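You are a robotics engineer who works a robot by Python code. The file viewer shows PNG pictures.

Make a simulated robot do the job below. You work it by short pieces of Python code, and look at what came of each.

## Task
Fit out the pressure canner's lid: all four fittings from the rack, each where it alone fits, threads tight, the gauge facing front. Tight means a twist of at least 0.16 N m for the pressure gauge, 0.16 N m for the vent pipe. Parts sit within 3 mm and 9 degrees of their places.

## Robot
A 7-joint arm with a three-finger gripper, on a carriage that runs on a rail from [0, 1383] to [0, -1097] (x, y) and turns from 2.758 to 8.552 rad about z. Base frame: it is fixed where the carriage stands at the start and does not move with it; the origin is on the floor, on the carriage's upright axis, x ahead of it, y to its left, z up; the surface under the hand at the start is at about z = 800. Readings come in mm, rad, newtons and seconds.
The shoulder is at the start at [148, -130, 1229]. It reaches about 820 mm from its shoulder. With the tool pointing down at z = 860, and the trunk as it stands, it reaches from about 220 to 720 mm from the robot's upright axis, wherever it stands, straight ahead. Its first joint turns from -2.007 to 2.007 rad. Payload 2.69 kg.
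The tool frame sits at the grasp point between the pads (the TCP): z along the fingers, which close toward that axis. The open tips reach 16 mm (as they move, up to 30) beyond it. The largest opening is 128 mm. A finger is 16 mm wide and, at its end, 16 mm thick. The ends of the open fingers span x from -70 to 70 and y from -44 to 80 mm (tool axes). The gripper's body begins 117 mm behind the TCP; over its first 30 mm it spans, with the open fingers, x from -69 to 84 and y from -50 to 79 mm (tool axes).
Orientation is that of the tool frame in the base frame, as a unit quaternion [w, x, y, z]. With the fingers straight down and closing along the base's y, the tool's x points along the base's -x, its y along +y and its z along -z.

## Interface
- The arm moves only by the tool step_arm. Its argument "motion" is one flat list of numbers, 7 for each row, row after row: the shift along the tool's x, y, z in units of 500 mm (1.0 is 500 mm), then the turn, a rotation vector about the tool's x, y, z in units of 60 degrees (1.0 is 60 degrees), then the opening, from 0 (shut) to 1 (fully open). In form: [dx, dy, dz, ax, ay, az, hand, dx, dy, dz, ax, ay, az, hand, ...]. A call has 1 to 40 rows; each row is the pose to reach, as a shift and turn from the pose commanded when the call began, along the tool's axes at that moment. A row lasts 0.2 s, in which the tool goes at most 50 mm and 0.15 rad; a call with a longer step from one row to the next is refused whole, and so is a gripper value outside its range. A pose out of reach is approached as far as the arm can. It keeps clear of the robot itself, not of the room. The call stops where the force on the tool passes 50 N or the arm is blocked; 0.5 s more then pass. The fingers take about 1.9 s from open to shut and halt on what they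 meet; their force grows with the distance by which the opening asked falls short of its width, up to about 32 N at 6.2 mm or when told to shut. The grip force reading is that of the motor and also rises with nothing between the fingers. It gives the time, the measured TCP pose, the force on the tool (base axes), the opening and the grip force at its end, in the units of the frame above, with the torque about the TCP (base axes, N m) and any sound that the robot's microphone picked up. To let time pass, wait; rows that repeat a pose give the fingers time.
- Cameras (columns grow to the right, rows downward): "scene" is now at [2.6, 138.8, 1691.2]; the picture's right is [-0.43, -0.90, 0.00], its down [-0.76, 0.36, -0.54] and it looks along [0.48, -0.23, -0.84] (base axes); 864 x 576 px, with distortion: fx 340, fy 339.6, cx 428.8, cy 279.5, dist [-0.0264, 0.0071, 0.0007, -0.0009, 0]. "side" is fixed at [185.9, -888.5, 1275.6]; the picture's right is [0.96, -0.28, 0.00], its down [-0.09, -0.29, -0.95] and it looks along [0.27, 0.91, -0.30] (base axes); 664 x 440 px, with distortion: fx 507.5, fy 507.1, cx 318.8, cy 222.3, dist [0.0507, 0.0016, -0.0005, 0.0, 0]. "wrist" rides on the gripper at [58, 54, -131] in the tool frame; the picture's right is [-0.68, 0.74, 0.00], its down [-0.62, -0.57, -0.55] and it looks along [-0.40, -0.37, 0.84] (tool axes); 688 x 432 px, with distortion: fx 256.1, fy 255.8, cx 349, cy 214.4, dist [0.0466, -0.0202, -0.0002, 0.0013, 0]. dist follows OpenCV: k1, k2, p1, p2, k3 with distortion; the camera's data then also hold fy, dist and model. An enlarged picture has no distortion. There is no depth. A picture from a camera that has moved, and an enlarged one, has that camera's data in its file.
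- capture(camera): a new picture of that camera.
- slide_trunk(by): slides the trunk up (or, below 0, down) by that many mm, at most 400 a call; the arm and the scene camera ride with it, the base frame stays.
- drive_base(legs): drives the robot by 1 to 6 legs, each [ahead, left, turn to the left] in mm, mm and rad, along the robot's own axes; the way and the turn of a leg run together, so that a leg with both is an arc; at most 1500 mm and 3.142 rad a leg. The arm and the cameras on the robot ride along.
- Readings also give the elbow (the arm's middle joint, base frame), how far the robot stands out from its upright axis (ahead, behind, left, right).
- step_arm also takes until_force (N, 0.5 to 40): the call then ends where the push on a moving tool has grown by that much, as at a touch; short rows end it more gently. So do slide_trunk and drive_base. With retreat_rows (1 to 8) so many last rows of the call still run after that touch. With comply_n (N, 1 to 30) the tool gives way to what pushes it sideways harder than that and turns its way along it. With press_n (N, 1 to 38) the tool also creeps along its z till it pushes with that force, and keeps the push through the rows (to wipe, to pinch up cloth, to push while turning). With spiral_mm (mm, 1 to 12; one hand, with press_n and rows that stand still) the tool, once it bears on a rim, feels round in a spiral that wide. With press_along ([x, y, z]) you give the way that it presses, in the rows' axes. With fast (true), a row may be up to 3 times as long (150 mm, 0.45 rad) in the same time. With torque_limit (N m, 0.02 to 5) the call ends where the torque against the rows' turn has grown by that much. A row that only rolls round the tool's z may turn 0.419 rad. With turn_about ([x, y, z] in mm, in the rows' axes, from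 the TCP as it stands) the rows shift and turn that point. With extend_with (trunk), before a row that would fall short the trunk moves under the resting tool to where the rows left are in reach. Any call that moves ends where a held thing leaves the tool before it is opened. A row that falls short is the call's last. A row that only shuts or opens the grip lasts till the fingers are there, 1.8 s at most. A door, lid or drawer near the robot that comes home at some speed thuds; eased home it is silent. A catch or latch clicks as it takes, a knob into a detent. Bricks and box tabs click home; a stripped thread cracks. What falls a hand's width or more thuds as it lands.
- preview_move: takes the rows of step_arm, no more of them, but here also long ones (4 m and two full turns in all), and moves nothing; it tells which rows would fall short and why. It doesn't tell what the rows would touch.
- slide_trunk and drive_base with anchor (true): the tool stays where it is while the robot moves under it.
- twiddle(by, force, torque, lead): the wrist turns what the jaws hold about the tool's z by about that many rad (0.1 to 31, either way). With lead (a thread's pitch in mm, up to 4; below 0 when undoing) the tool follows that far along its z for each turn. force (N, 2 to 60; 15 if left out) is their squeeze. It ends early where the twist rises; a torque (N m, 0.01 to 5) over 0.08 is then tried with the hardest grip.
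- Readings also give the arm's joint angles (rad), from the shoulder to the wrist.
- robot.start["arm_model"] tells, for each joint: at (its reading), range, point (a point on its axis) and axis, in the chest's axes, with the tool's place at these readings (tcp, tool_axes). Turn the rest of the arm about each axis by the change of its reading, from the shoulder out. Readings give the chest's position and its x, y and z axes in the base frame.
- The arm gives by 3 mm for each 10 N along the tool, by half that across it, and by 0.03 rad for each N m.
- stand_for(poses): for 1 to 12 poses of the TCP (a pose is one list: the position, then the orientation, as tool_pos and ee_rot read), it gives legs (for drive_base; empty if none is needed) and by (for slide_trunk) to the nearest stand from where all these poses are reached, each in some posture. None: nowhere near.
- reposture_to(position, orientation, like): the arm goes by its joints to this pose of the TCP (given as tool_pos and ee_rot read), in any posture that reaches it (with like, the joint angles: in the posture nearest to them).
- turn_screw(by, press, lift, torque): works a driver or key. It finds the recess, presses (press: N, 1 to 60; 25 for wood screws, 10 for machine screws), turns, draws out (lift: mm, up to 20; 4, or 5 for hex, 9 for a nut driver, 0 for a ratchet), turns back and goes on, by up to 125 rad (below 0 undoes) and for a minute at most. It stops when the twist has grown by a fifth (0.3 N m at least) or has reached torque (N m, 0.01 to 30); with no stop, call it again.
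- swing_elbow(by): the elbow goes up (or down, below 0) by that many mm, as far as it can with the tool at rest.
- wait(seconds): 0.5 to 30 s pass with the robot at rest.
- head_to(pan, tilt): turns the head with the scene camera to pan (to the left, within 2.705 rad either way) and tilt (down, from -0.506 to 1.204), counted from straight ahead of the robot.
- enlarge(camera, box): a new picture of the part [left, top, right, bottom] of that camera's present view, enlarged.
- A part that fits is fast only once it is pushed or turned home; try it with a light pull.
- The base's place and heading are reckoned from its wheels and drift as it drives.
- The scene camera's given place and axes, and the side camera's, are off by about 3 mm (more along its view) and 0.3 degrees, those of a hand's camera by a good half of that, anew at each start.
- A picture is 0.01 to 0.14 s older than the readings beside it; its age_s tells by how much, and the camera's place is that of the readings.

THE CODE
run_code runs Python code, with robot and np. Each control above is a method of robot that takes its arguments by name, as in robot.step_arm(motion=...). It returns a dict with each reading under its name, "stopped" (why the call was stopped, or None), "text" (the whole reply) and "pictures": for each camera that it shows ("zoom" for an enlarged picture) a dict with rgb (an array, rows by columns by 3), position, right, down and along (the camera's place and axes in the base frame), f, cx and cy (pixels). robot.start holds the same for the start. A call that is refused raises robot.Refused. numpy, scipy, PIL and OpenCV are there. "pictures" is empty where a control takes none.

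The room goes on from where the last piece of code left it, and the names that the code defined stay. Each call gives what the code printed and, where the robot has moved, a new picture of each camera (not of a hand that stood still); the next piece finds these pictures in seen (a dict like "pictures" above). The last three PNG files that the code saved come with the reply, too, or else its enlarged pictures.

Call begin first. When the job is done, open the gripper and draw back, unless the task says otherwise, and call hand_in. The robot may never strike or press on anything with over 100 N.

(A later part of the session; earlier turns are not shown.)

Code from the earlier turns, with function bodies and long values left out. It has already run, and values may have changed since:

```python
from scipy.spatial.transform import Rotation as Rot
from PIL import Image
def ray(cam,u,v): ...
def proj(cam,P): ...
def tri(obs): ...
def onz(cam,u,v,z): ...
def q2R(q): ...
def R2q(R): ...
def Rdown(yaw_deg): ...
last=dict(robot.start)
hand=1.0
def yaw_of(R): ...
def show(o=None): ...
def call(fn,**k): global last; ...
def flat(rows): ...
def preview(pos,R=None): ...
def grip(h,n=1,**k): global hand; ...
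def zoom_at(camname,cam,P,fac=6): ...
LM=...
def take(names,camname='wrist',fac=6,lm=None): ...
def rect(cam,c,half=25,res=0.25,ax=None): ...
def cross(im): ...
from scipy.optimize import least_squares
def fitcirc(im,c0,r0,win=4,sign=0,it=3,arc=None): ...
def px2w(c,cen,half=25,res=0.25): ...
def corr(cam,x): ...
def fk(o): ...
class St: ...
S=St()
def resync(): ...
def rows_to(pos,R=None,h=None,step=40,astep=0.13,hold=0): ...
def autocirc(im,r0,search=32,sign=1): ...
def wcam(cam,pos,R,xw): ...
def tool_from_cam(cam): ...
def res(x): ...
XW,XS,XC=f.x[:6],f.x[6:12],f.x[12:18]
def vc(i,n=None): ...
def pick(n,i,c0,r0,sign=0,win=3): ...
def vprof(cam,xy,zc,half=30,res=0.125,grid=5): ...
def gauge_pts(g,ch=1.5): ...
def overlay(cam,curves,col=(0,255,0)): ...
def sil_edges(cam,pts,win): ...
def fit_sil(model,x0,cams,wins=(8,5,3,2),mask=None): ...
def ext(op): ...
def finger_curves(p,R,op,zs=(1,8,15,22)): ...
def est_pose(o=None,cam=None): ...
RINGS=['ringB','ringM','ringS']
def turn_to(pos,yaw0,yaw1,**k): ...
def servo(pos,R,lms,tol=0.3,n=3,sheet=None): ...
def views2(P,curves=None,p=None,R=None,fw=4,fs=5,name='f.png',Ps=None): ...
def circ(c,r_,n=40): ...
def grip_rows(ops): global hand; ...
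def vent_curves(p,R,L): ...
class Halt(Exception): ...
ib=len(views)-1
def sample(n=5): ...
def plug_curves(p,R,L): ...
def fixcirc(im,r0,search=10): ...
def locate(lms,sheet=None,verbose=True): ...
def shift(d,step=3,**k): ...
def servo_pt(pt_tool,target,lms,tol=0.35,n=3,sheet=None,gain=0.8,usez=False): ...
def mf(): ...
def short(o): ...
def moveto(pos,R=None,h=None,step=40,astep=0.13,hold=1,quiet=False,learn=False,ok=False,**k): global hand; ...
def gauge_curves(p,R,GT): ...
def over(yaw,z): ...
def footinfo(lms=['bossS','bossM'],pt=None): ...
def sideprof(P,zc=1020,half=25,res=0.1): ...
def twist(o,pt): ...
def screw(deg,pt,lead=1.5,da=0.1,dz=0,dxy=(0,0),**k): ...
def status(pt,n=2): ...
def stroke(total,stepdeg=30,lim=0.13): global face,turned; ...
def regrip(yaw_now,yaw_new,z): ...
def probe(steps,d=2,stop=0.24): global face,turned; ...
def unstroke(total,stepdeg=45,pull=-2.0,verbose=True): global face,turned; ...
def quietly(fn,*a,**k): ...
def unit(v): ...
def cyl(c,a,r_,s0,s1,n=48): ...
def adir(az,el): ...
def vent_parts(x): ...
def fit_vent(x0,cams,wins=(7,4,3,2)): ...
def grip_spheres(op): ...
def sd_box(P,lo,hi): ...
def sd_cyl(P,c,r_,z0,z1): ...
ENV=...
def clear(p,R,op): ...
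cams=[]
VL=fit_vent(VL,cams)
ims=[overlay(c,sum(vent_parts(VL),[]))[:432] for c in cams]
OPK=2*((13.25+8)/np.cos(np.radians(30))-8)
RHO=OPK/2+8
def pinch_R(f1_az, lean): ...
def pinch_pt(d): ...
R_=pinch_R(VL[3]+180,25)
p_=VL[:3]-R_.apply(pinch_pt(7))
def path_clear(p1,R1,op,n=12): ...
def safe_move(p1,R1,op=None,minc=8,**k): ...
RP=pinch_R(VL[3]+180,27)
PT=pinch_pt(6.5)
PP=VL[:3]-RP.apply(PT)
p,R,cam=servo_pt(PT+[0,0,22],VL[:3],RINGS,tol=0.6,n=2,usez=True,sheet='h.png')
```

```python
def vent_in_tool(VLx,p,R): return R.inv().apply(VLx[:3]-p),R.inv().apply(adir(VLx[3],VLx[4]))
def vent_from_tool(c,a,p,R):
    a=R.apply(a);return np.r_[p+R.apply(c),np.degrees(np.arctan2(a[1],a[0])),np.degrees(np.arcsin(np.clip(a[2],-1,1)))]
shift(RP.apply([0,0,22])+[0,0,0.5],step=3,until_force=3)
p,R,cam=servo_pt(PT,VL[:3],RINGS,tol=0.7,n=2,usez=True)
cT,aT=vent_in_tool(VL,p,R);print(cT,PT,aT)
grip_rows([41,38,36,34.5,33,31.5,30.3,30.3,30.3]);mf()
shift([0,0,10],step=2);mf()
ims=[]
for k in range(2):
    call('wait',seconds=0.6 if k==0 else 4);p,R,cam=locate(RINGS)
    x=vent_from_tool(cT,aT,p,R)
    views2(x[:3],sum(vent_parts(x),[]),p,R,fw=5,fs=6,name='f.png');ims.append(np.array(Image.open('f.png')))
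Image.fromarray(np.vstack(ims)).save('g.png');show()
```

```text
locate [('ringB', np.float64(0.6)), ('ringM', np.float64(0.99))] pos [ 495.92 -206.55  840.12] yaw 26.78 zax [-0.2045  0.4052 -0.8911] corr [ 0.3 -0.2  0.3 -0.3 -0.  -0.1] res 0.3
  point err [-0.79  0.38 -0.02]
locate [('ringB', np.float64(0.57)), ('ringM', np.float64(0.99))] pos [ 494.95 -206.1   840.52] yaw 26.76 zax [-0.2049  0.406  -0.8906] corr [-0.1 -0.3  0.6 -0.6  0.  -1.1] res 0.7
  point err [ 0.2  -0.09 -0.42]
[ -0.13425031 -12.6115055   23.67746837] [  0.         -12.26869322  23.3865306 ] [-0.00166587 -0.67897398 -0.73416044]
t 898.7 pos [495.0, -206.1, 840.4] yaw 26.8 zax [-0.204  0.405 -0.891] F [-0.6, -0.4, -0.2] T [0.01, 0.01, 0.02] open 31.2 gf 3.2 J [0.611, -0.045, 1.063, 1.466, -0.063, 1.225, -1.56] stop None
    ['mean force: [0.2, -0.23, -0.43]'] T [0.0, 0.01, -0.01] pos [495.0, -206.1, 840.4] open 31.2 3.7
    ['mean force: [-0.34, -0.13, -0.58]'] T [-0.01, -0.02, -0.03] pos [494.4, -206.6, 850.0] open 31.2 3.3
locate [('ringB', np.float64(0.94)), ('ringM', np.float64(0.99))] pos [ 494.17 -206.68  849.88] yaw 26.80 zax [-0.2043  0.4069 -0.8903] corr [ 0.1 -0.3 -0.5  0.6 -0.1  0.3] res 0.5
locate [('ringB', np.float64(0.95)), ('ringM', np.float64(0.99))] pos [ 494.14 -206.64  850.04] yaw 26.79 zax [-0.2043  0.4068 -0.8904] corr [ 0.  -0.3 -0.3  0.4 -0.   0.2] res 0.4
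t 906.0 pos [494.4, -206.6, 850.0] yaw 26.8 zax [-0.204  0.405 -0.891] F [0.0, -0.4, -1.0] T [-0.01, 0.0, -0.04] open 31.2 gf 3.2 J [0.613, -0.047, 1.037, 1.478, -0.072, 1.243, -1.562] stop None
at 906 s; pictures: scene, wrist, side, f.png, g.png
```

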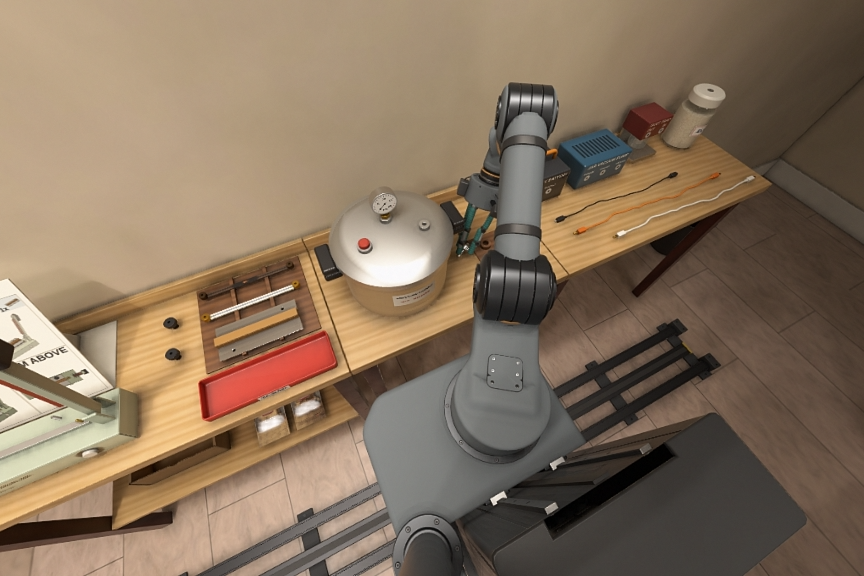

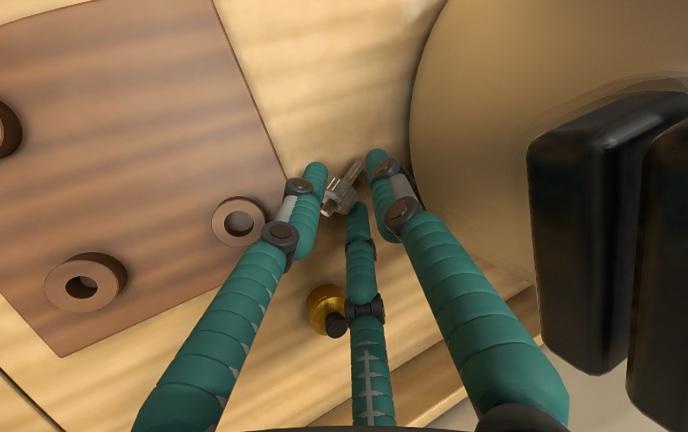

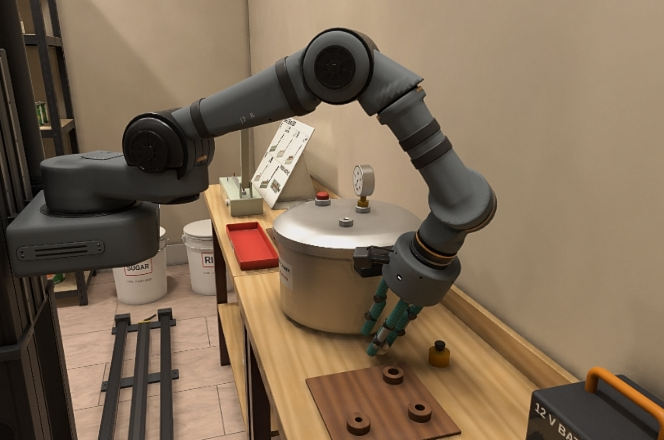

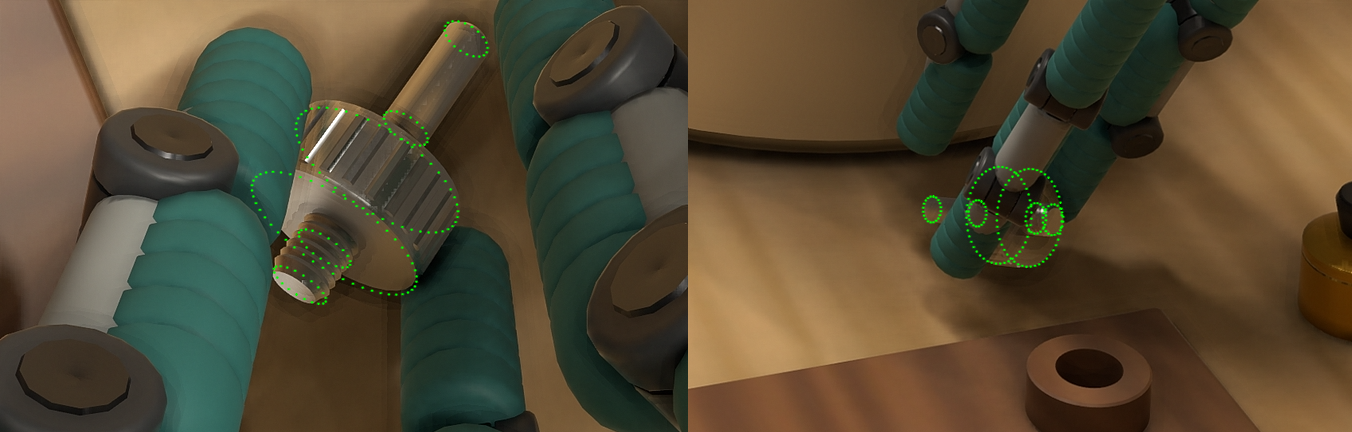

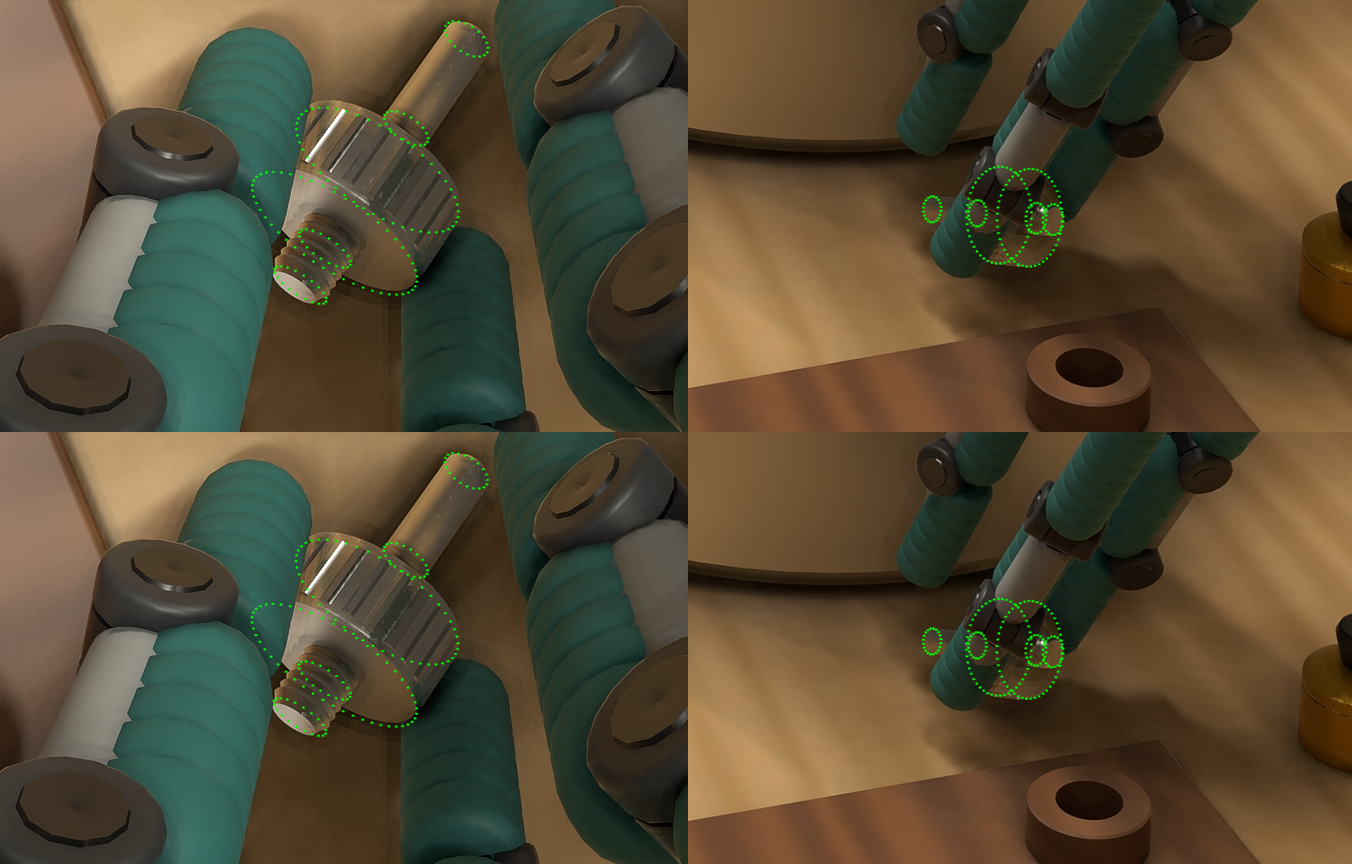

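```python
def prev_seq(poses):
    rows=[]
    for p1,R1 in poses:
        rows.append(list(S.R.inv().apply(np.array(p1)-S.p)/500)+list((S.R.inv()*R1).as_rotvec()/np.radians(60))+[hand])
    try: return robot.preview_move(motion=flat(rows))['text']
    except robot.Refused as e: return 'refused '+str(e)
OPK=31.5;RHO=OPK/2+8
C2=np.array([432,-300,819.7])
for az in [0,30,45,60,90]:
    Rp=pinch_R(az,68);pp=C2-Rp.apply(pinch_pt(5))
    Rq=pinch_R(az,0);pq=C2+[0,0,80]-Rq.apply(pinch_pt(5))
    Rm=pinch_R(az,35);pm=C2+[0,0,60]-Rm.apply(pinch_pt(5))
    print(az,pp.round(0),'wrist',(pp-Rp.apply([0,0,280])).round(0),clear(pp,Rp,43)[:3])
    print('   ',prev_seq([([450,-300,930],S.R),(pq,Rq),(pm,Rm),(pp,Rp)]))
```

```text
0 [ 413. -300.  840.] wrist [ 154. -300.  945.] [('plate', 1.6), ('ringS', 5.0), ('table', 7.6)]
    every row is in reach
30 [ 416. -309.  840.] wrist [ 191. -439.  945.] [('ringS', 0.5), ('plate', 1.6), ('table', 7.6)]
    every row is in reach
45 [ 419. -313.  840.] wrist [ 235. -497.  945.] [('plate', 1.6), ('table', 7.6), ('ringS', 8.7)]
    every row is in reach
60 [ 423. -316.  840.] wrist [ 293. -541.  945.] [('plate', 1.6), ('table', 7.6), ('ringS', 13.3)]
    every row is in reach
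90 [ 432. -319.  840.] wrist [ 432. -578.  945.] [('ringS', 0.3), ('plate', 1.6), ('table', 7.6)]
    would fall short: row 4 (row 4: the arm can't take that pose from this posture; short by 22.0 mm and 0.175 rad; no clear posture reaches the last pose from here; it does with the tool turned by [-0.192, -0.07, -0.175] rad about the base axes; with extend_with the robot looks for a place from which the rows are in reach)
at 906 s; pictures: scene, wrist, side
```

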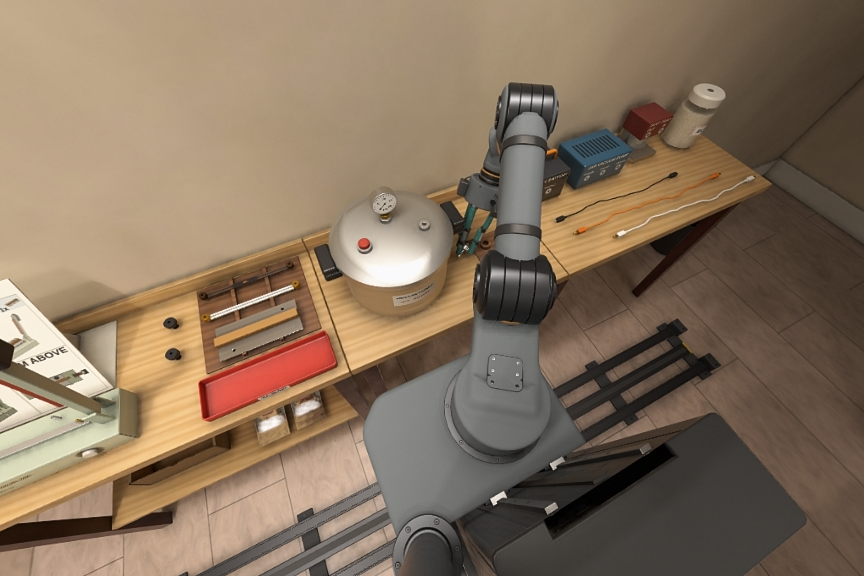

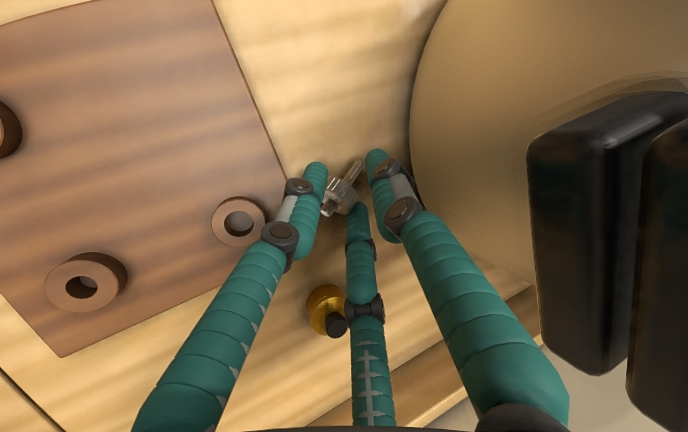

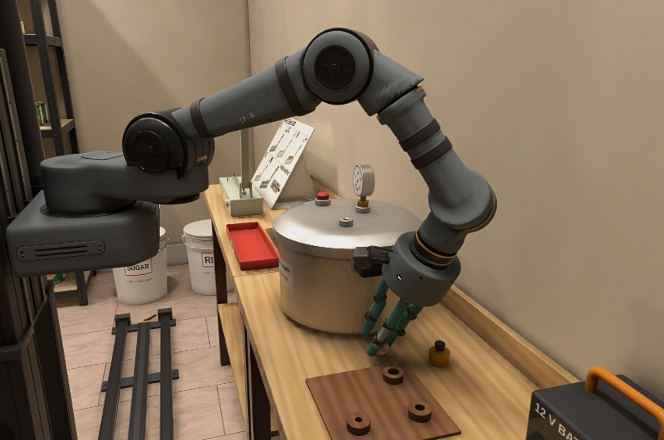

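```python
AZ=35;C2=np.array([425,-283,819.7])
Rp=pinch_R(AZ,68);pp=C2-Rp.apply(pinch_pt(5));print(clear(pp,Rp,43))
R2=pinch_R(AZ+180,27)
def at(c,Rr): return np.array(c,float)-Rr.apply(cT)
Rm=pinch_R((116.9+AZ+180)/2,27)
seq=[(at([497,-235,850],RP),RP),(at([470,-275,850],RP),RP),(at([440,-283,850],Rm),Rm),(at(C2+[0,0,25],R2),R2),(at(C2,R2),R2)]
print(prev_seq(seq))
for p1,R1 in seq: print(clear(p1,R1,31))
```

```text
[('plate', 1.6), ('table', 7.6), ('ringS', 8.8), ('ringB', 35.2), ('ringM', 48.9)]
every row is in reach
[('ringB', 25.3), ('plate', 35.3), ('handle', 37.5), ('table', 41.3), ('weight', 45.9)]
[('ringB', 23.2), ('plate', 35.3), ('table', 41.3), ('ringM', 63.4), ('handle', 71.2)]
[('ringB', 33.5), ('plate', 35.3), ('table', 41.3), ('wall', 42.0), ('ringS', 50.7)]
[('handle', 20.1), ('plate', 30.0), ('table', 36.0), ('ringB', 42.5), ('lid', 45.5)]
[('plate', 5.0), ('table', 11.0), ('handle', 15.1), ('ringB', 23.9), ('ringS', 35.4)]
at 906 s; pictures: scene, wrist, side
```

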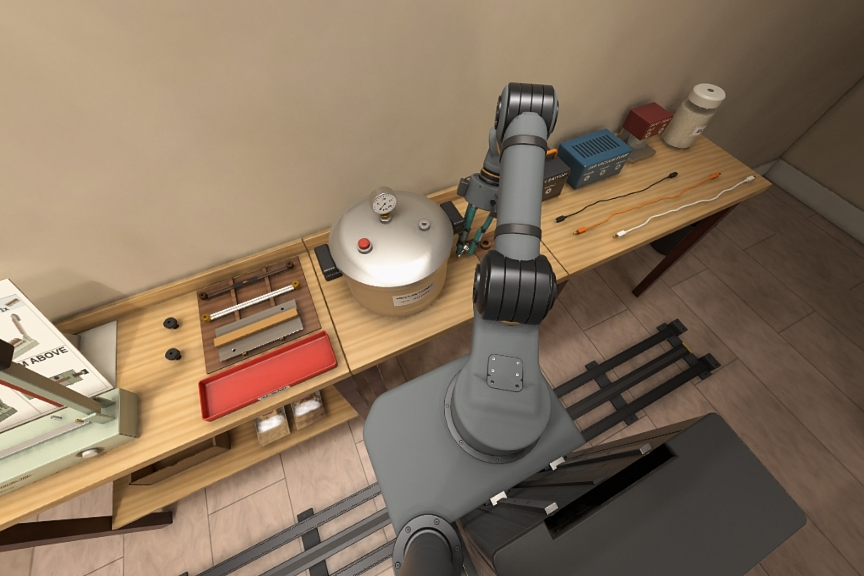

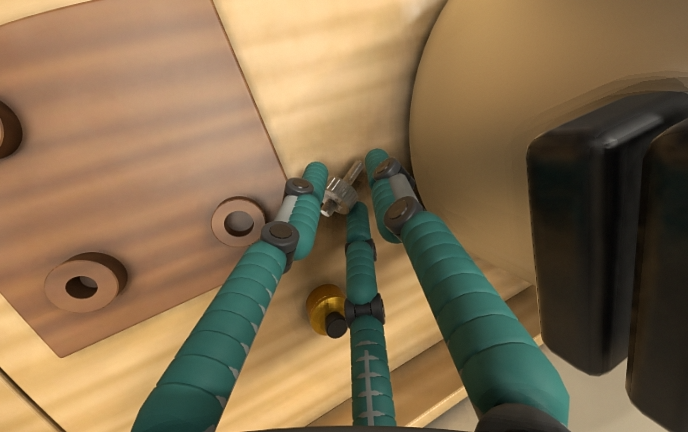

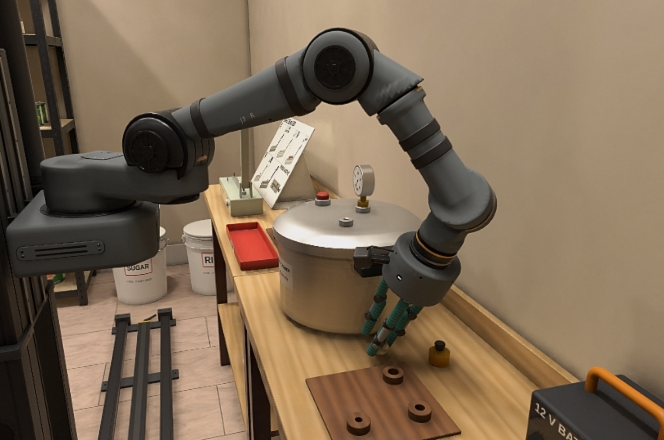

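```python
for p1,R1 in seq[:4]:
    safe_move(p1,R1,step=10,astep=0.07,quiet=True,learn=True);print(last['opening'],last['gripper_force'],last['joint angles'])
call('wait',seconds=0.6);p,R,cam=locate(RINGS,'h.png')
x=vent_from_tool(cT,aT,p,R);print(x.round(1))
cw,cs=views2(x[:3],sum(vent_parts(x),[]),p,R,fw=5,fs=6)
```

```text
path clearance (14.7, 'table', np.float64(0.0))
31.2 2.9 [0.646, -0.042, 1.016, 1.374, -0.161, 1.401, -1.611]
path clearance (23.2, 'ringB', np.float64(0.73))
31.2 3.5 [0.707, -0.017, 1.03, 1.342, -0.216, 1.44, -1.682]
path clearance (23.2, 'ringB', np.float64(0.0))
31.2 3.0 [0.681, -0.169, 0.984, 1.449, -0.525, 1.375, -2.15]
path clearance (20.1, 'handle', np.float64(1.0))
31.2 3.7 [0.679, -0.363, 0.831, 1.883, -0.773, 0.929, -2.299]
locate [('ringB', np.float64(0.98)), ('ringM', np.float64(0.96)), ('ringS', np.float64(0.97))] pos [ 424.9  -282.78  871.12] yaw 124.96 zax [-0.372  -0.2566 -0.892 ] corr [ 0.4 -0.4  0.7 -0.3 -0.6 -0.9] res 0.8
[ 425.2 -282.3  844.3   35.    20.4]
at 915 s; pictures: scene, wrist, side, h.png, f.png
```

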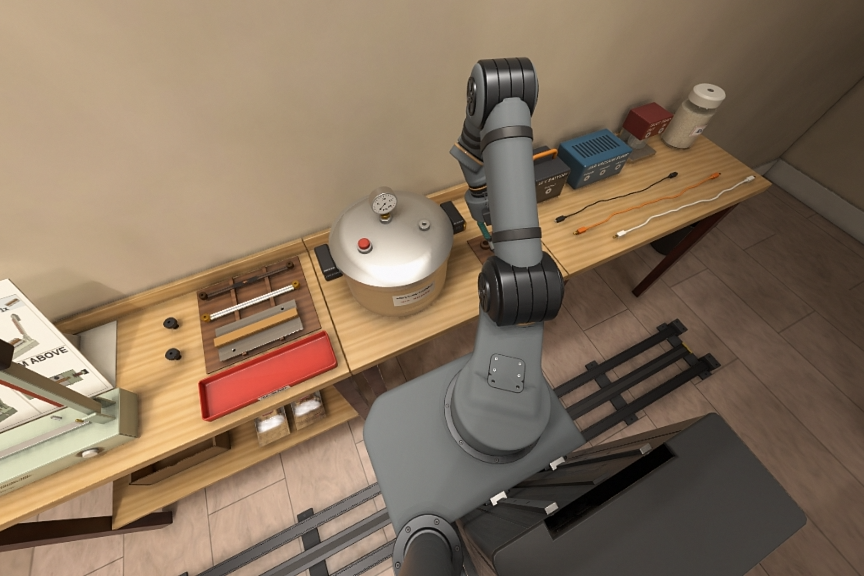

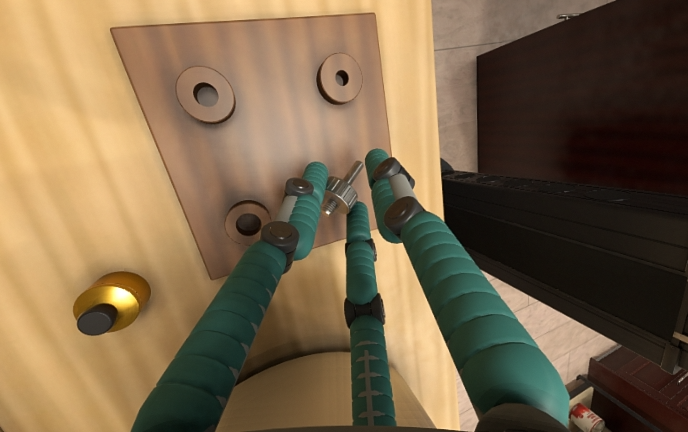

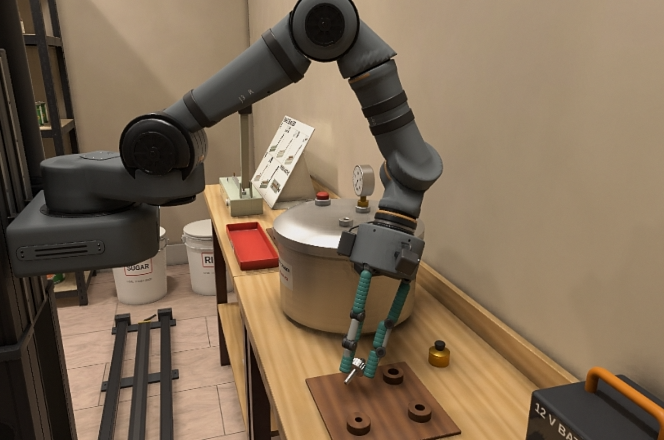

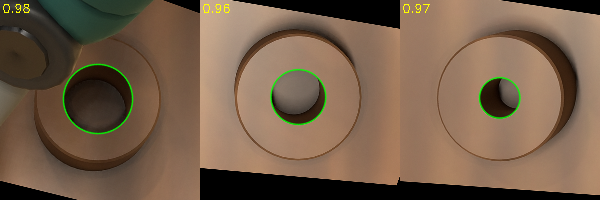

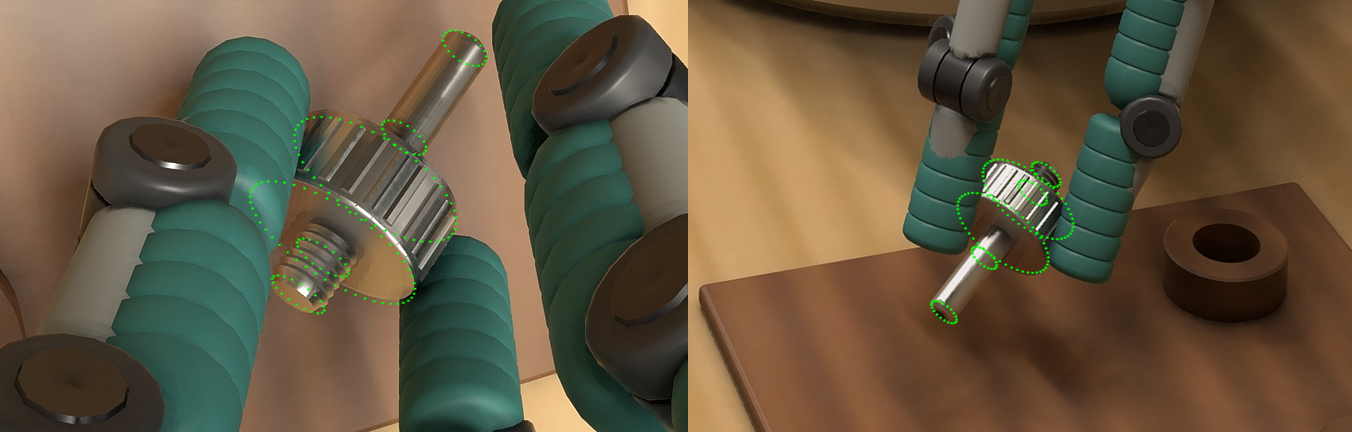

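```python
shift([0,0,-(x[2]-823)],step=5)
o=shift([0,0,-5],step=0.6,until_force=2);mf()
p,R,cam=locate(RINGS);x=vent_from_tool(cT,aT,p,R);print(x.round(1))
grip_rows([33.5,35,37,40,44,44])
shift(R.apply([0,0,-15])+[0,0,25],step=6);call('wait',seconds=1.5)
p,R,cam=locate(RINGS)
cw,cs=views2(x[:3],[],p,R,fw=6,fs=6)
VL=fit_vent(x,[cw,cs],wins=(12,8,4,3,2));print(VL.round(2))
Image.fromarray(np.hstack([overlay(c,sum(vent_parts(VL),[]))[:432] for c in (cw,cs)])).save('f.png')
```

```text
["stopped in row 9: the force on the tool changed by as much as was asked; the commanded pose now lies on the row's line, as far along as the tool got"]
    ['mean force: [0.25, 0.11, 0.38]'] T [0.01, 0.02, 0.03] pos [425.5, -283.6, 846.4] open 31.2 3.3
locate [('ringB', np.float64(0.62)), ('ringM', np.float64(0.95)), ('ringS', np.float64(0.98))] pos [ 425.63 -282.97  846.27] yaw 124.90 zax [-0.3703 -0.2579 -0.8924] corr [-0.1 -0.  -0.2  0.1 -0.3  0.1] res 0.8
[ 426.  -282.5  819.4   35.    20.4]
t 920.9 pos [425.5, -283.5, 846.4] yaw 124.9 zax [-0.37  -0.259 -0.892] F [0.1, 0.8, 0.3] T [0.01, 0.02, 0.0] open 44.0 gf 0.1 J [0.677, -0.363, 0.908, 1.862, -0.785, 0.874, -2.243] stop None
locate [('ringB', np.float64(0.52)), ('ringM', np.float64(0.95)), ('ringS', np.float64(0.97))] pos [ 430.14 -279.45  885.98] yaw 124.91 zax [-0.3708 -0.258  -0.8922] corr [-0.2  0.1 -0.3  0.3 -0.1  0.6] res 0.7
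[ 425.48 -283.31  819.03   33.2    21.37]
at 924 s; pictures: scene, wrist, side, f.png
```

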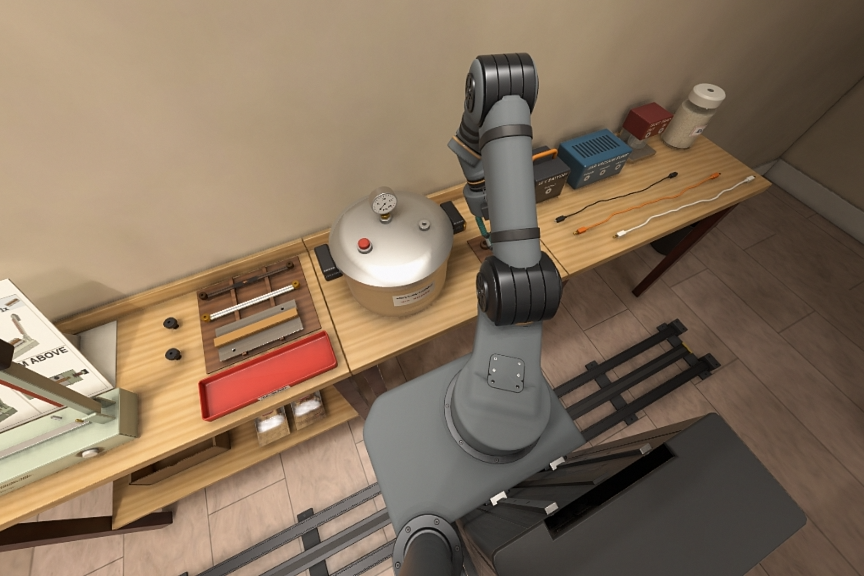

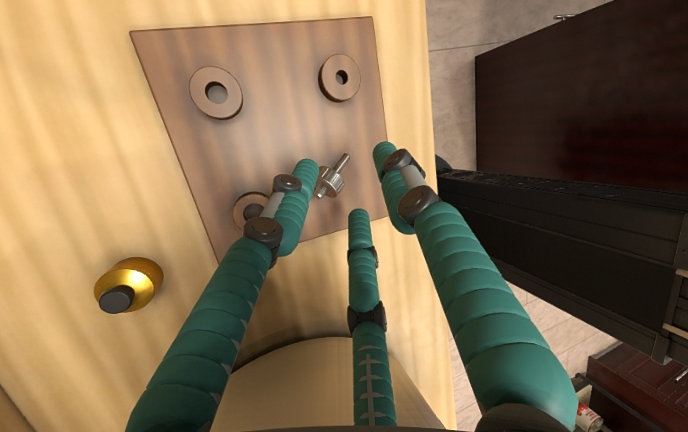

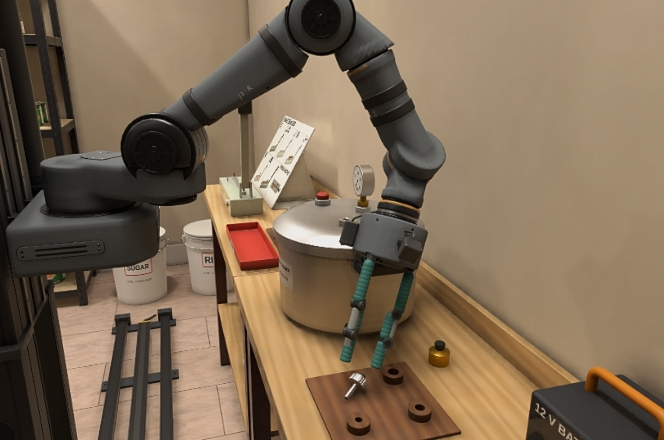

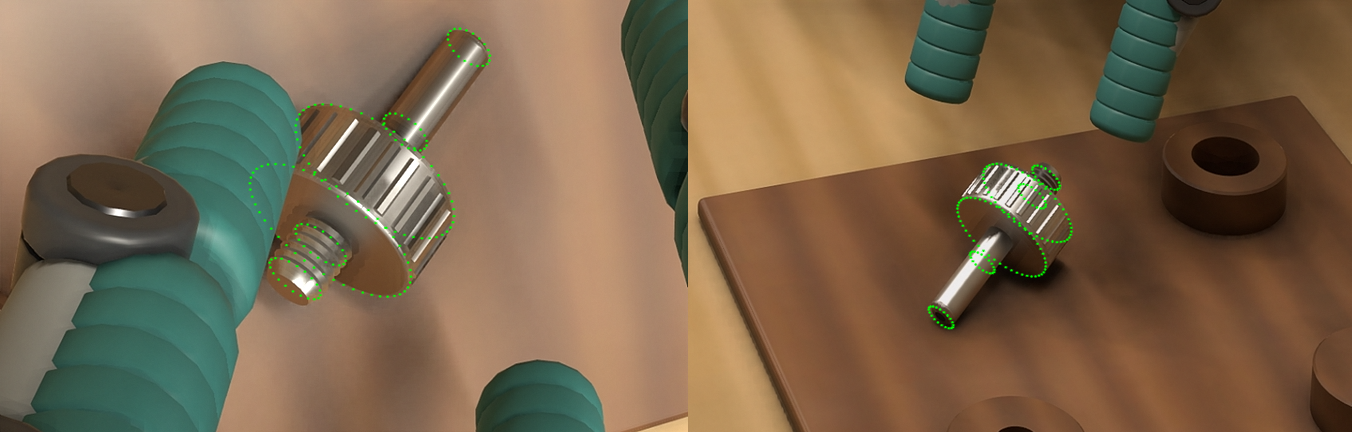

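```python
AZ=VL[3];VL[2]=819.4
RP=pinch_R(AZ,66);PT=pinch_pt(6);PP=VL[:3]+[0,0,0.3]-RP.apply(PT);print(clear(PP,RP,40),clear(PP,RP,31.5))
safe_move([430,-300,940],Rdown(100),40,quiet=True)
safe_move([430,-310,940],Rdown(20),40,quiet=True)
safe_move([430,-310,940],Rdown(AZ-90),40,quiet=True)
Rm=pinch_R(AZ,35)
p1=VL[:3]+[0,0,80]-Rm.apply(PT);p2=PP+RP.apply([0,0,-20])+[0,0,40]
print(prev_seq([(p1,Rm),(p2,RP),(PP,RP)]))
safe_move(p1,Rm,40,astep=0.1,step=25,learn=True)
safe_move(p2,RP,40,astep=0.08,step=20,learn=True);print(last['elbow'])
call('wait',seconds=0.6);p,R,cam=locate(RINGS,'h.png')
cw,cs=views2(VL[:3],sum(vent_parts(VL),[]),p,R,fw=5,fs=4)
```

```text
[('plate', 1.9), ('table', 7.9), ('ringS', 12.0), ('ringB', 34.5), ('ringM', 49.5)] [('plate', 4.0), ('table', 10.0), ('ringS', 15.0), ('ringB', 34.4), ('ringM', 53.2)]
path clearance (20.2, 'handle', np.float64(0.0))
path clearance (80.6, 'handle', np.float64(0.0))
path clearance (86.3, 'handle', np.float64(1.0))
every row is in reach
path clearance (79.0, 'handle', np.float64(1.0))
t 933.1 pos [422.6, -286.2, 926.5] yaw -56.6 zax [ 0.477  0.314 -0.821] F [-0.8, 0.5, -0.6] T [-0.04, 0.0, 0.03] open 40.2 gf 0.0 J [0.78, 0.372, 0.592, 2.267, 0.841, 0.819, -1.344] stop None
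path clearance (43.9, 'ringS', np.float64(1.0))
t 935.1 pos [395.3, -302.3, 887.5] yaw -56.8 zax [ 0.764  0.501 -0.406] F [-0.9, 0.5, -0.4] T [0.02, 0.0, -0.01] open 40.2 gf 0.1 J [1.023, 0.421, 1.157, 1.986, 0.733, 1.361, -1.955] stop None
[177.6, -410.1, 1232.1]
locate [('ringB', np.float64(1.0)), ('ringM', np.float64(1.0)), ('ringS', np.float64(1.0))] pos [ 394.38 -302.74  887.08] yaw -56.88 zax [ 0.7637  0.5003 -0.408 ] corr [-0.7 -0.4 -0.  -0.5 -0.2 -0.5] res 0.6
at 936 s; pictures: scene, wrist, side, h.png, f.png
```

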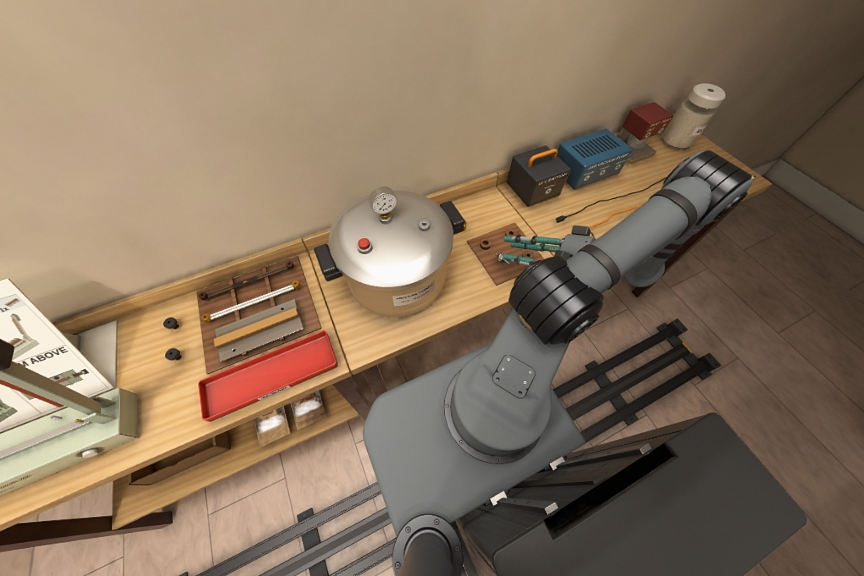

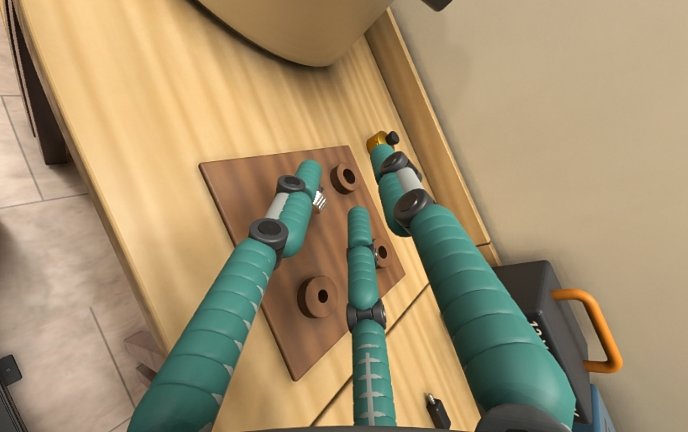

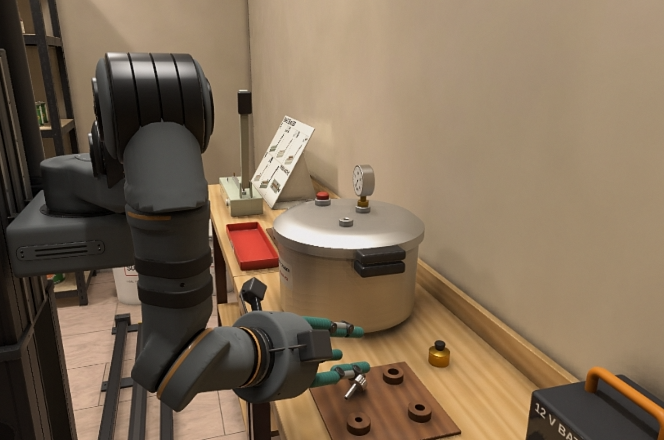

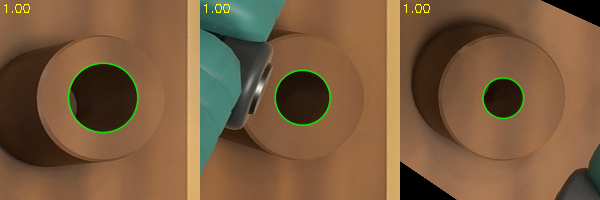

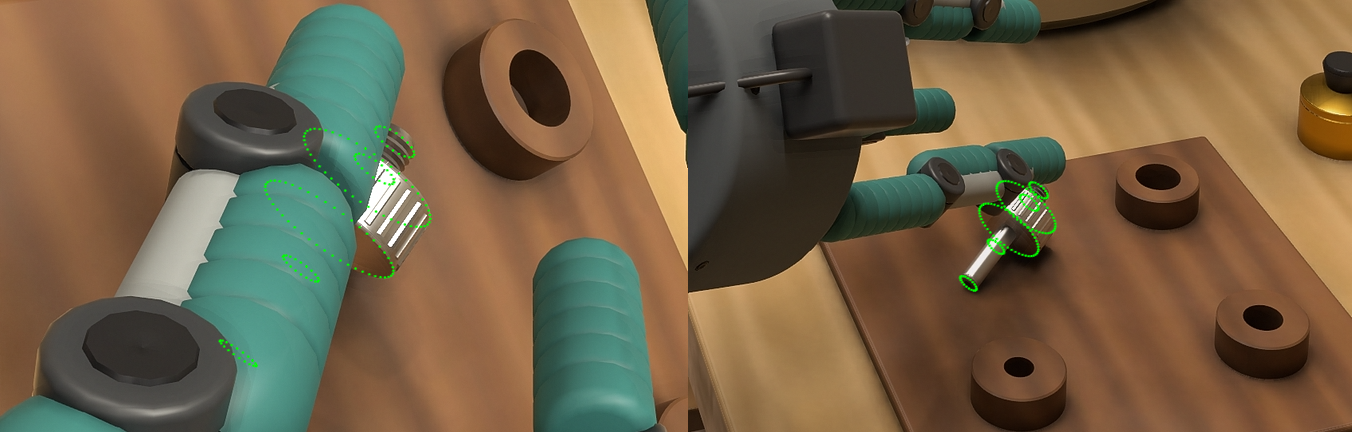

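```python
S.p,S.R=p,R
safe_move(PP+[0,0,22],RP,40,step=6,quiet=True)
p,R,cam=servo_pt(PT,VL[:3]+[0,0,22.3],RINGS,tol=0.6,n=2,usez=True)
shift([0,0,-18],step=3,until_force=3)
p,R,cam=servo_pt(PT,VL[:3]+[0,0,4.3],RINGS,tol=0.7,n=1,usez=False)
dz=VL[2]+0.5-(p+R.apply(PT))[2];print(dz)
shift([0,0,dz],step=0.8,until_force=2);mf()
p,R,cam=locate(RINGS);cT,aT=vent_in_tool(VL,p,R);print(cT.round(2),PT.round(2),aT.round(3))
cw,cs=views2(VL[:3],sum(vent_parts(VL),[]),p,R,fw=5,fs=5)
```

```text
path clearance (23.9, 'plate', np.float64(1.0))
locate [('ringB', np.float64(1.0)), ('ringM', np.float64(1.0)), ('ringS', np.float64(1.0))] pos [ 411.07 -292.13  862.69] yaw -56.86 zax [ 0.7638  0.5006 -0.4075] corr [-0.4 -0.8  0.5 -0.6 -0.3 -0.2] res 0.5
  point err [ 0.29 -0.49 -0.44]
locate [('ringB', np.float64(0.52)), ('ringM', np.float64(1.0)), ('ringS', np.float64(0.42))] pos [ 411.21 -292.89  846.04] yaw -56.87 zax [ 0.7638  0.5006 -0.4075] corr [-0.1  0.2 -0.4  0.4 -0.  -0. ] res 0.5
  point err [0.16 0.26 0.  ]
-5.589902370417235
    ['mean force: [-0.05, -0.27, -0.1]'] T [0.02, 0.01, 0.02] pos [411.8, -292.4, 840.1] open 40.2 0.1
locate [('ringM', np.float64(0.59))] pos [ 411.22 -292.38  839.73] yaw -56.89 zax [ 0.7637  0.5004 -0.4079] corr [-0.4 -0.9 -0.3  0.1  0.3 -0.6] res 0.5
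[ -0.29 -11.66  23.73] [  0.   -11.88  23.82] [0.003 0.713 0.702]
at 943 s; pictures: scene, wrist, side, f.png
```

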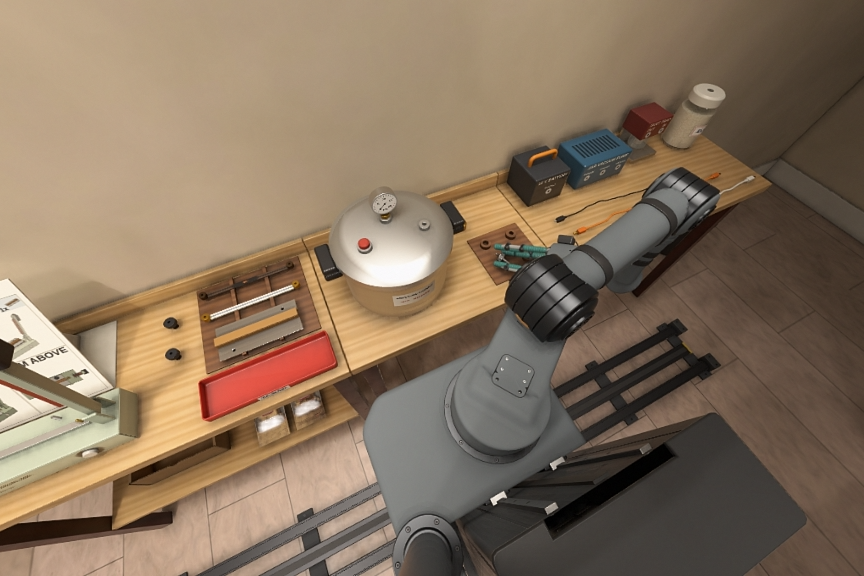

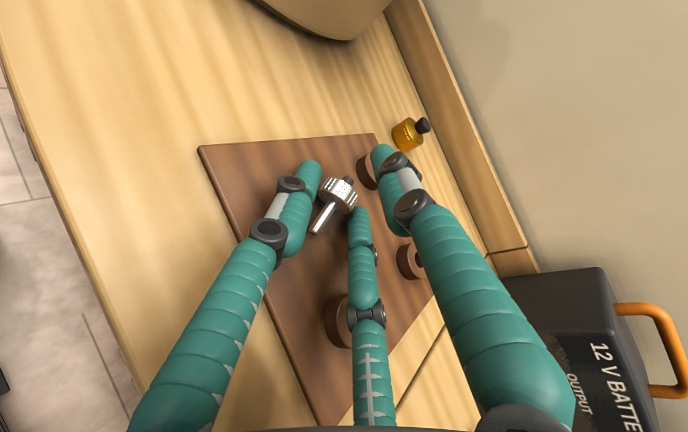

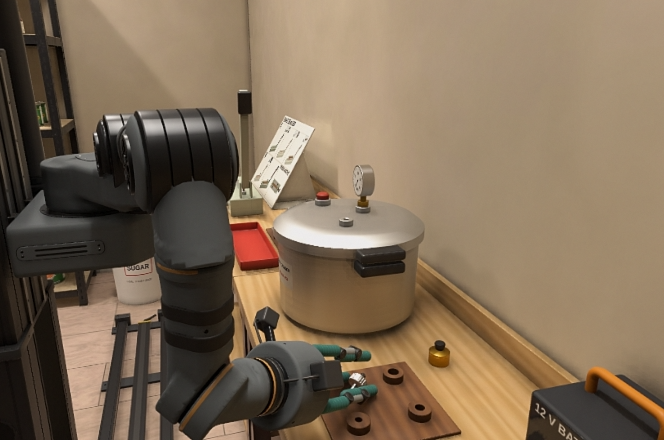

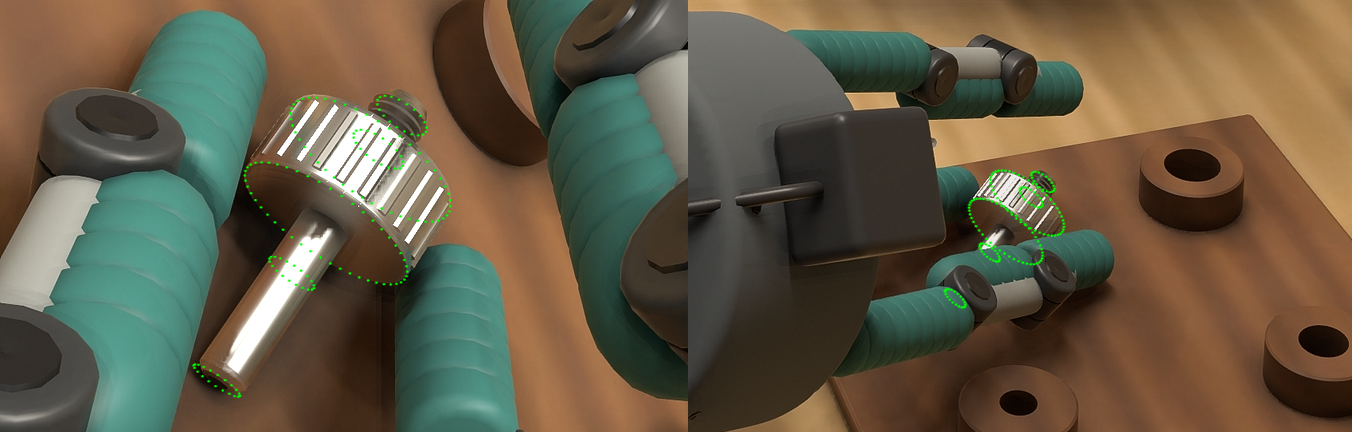

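```python
grip_rows([37,35,33.5,32,30.8,29.8,29.8,29.8]);mf()
shift([0,0,12],step=2);mf()
p,R,cam=locate(RINGS);x=vent_from_tool(cT,aT,p,R)
cw,cs=views2(x[:3],sum(vent_parts(x),[]),p,R,fw=5,fs=5)
RB=LM['ringB']
def place_pose(az,lean,gap):
    Rr=pinch_R(az,lean);a=Rr.apply(aT);t=np.arccos(-a[2]);hdir=unit([a[0],a[1],0])
    # knurl's low edge rests 'gap' above the ring; thread kept in the middle of the hole
    zc=818.1+gap+12.9*np.sin(t)+6*np.cos(t)
    c=np.array([RB[0],RB[1],zc])-hdir*(10*np.sin(t))
    return c-Rr.apply(cT),Rr,np.degrees(t),c
for az in [-30,-60,-90,0]:
    for lean in [-22,-25,-28]:
        p1,R1,t,c=place_pose(az,lean,0.5);print(az,lean,round(t,1),c.round(1),clear(p1,R1,31.2)[:3],clear(p1,R1,36)[:2])
```

```text
t 945.0 pos [411.9, -292.3, 840.0] yaw -56.8 zax [ 0.766  0.501 -0.404] F [0.2, 0.4, -1.0] T [0.01, -0.01, -0.03] open 31.0 gf 4.5 J [0.977, 0.429, 1.323, 1.887, 0.81, 1.332, -2.016] stop None
    ['mean force: [-0.03, 0.0, -0.49]'] T [-0.04, -0.04, -0.01] pos [411.9, -292.3, 840.0] open 31.0 4.1
    ['mean force: [-0.01, 0.11, -0.68]'] T [0.01, 0.03, -0.03] pos [413.5, -292.6, 851.5] open 31.0 4.3
locate [('ringB', np.float64(0.42)), ('ringM', np.float64(0.77)), ('ringS', np.float64(0.66))] pos [ 412.08 -292.98  850.9 ] yaw -56.80 zax [ 0.7661  0.5009 -0.4029] corr [-1.  -0.5 -0.7 -0.3  0.7  0.2] res 0.6
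-30 -22 23.4 [ 484.  -270.2  829.2] [('wall', -2.2), ('plate', 1.4), ('ringB', 3.0)] [('wall', -2.2), ('plate', 0.3)]
-30 -25 20.4 [ 484.5 -270.4  828.7] [('wall', -8.1), ('plate', -1.1), ('ringB', 2.3)] [('wall', -8.1), ('plate', -2.2)]
-30 -28 17.4 [ 484.9 -270.7  828.2] [('wall', -13.7), ('plate', -3.5), ('ringB', 1.6)] [('wall', -13.7), ('plate', -4.8)]
-60 -22 23.4 [ 485.5 -268.7  829.2] [('plate', 1.4), ('ringB', 3.0), ('table', 7.4)] [('plate', 0.3), ('ringB', 4.1)]
-60 -25 20.4 [ 485.7 -269.1  828.7] [('plate', -1.1), ('ringB', 2.3), ('table', 4.9)] [('plate', -2.2), ('ringB', 3.7)]
-60 -28 17.4 [ 486.  -269.5  828.2] [('plate', -3.5), ('ringB', 1.6), ('table', 2.5)] [('plate', -4.8), ('table', 1.2)]
-90 -22 23.4 [ 487.5 -268.1  829.2] [('plate', 1.4), ('ringB', 3.0), ('table', 7.4)] [('plate', 0.3), ('ringB', 4.1)]
-90 -25 20.4 [ 487.5 -268.6  828.7] [('plate', -1.1), ('ringB', 2.3), ('table', 4.9)] [('plate', -2.2), ('ringB', 3.7)]
-90 -28 17.4 [ 487.5 -269.1  828.2] [('plate', -3.5), ('ringB', 1.6), ('table', 2.5)] [('plate', -4.8), ('table', 1.2)]
0 -22 23.4 [ 483.5 -272.2  829.2] [('wall', -3.3), ('plate', 1.4), ('ringB', 3.0)] [('wall', -3.3), ('plate', 0.3)]
0 -25 20.4 [ 484.  -272.2  828.7] [('wall', -18.2), ('plate', -1.1), ('ringB', 2.3)] [('wall', -18.2), ('plate', -2.2)]
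0 -28 17.4 [ 484.5 -272.2  828.2] [('wall', -32.5), ('plate', -3.5), ('ringB', 1.6)] [('wall', -32.5), ('plate', -4.3)]
at 948 s; pictures: scene, wrist, side, f.png
```

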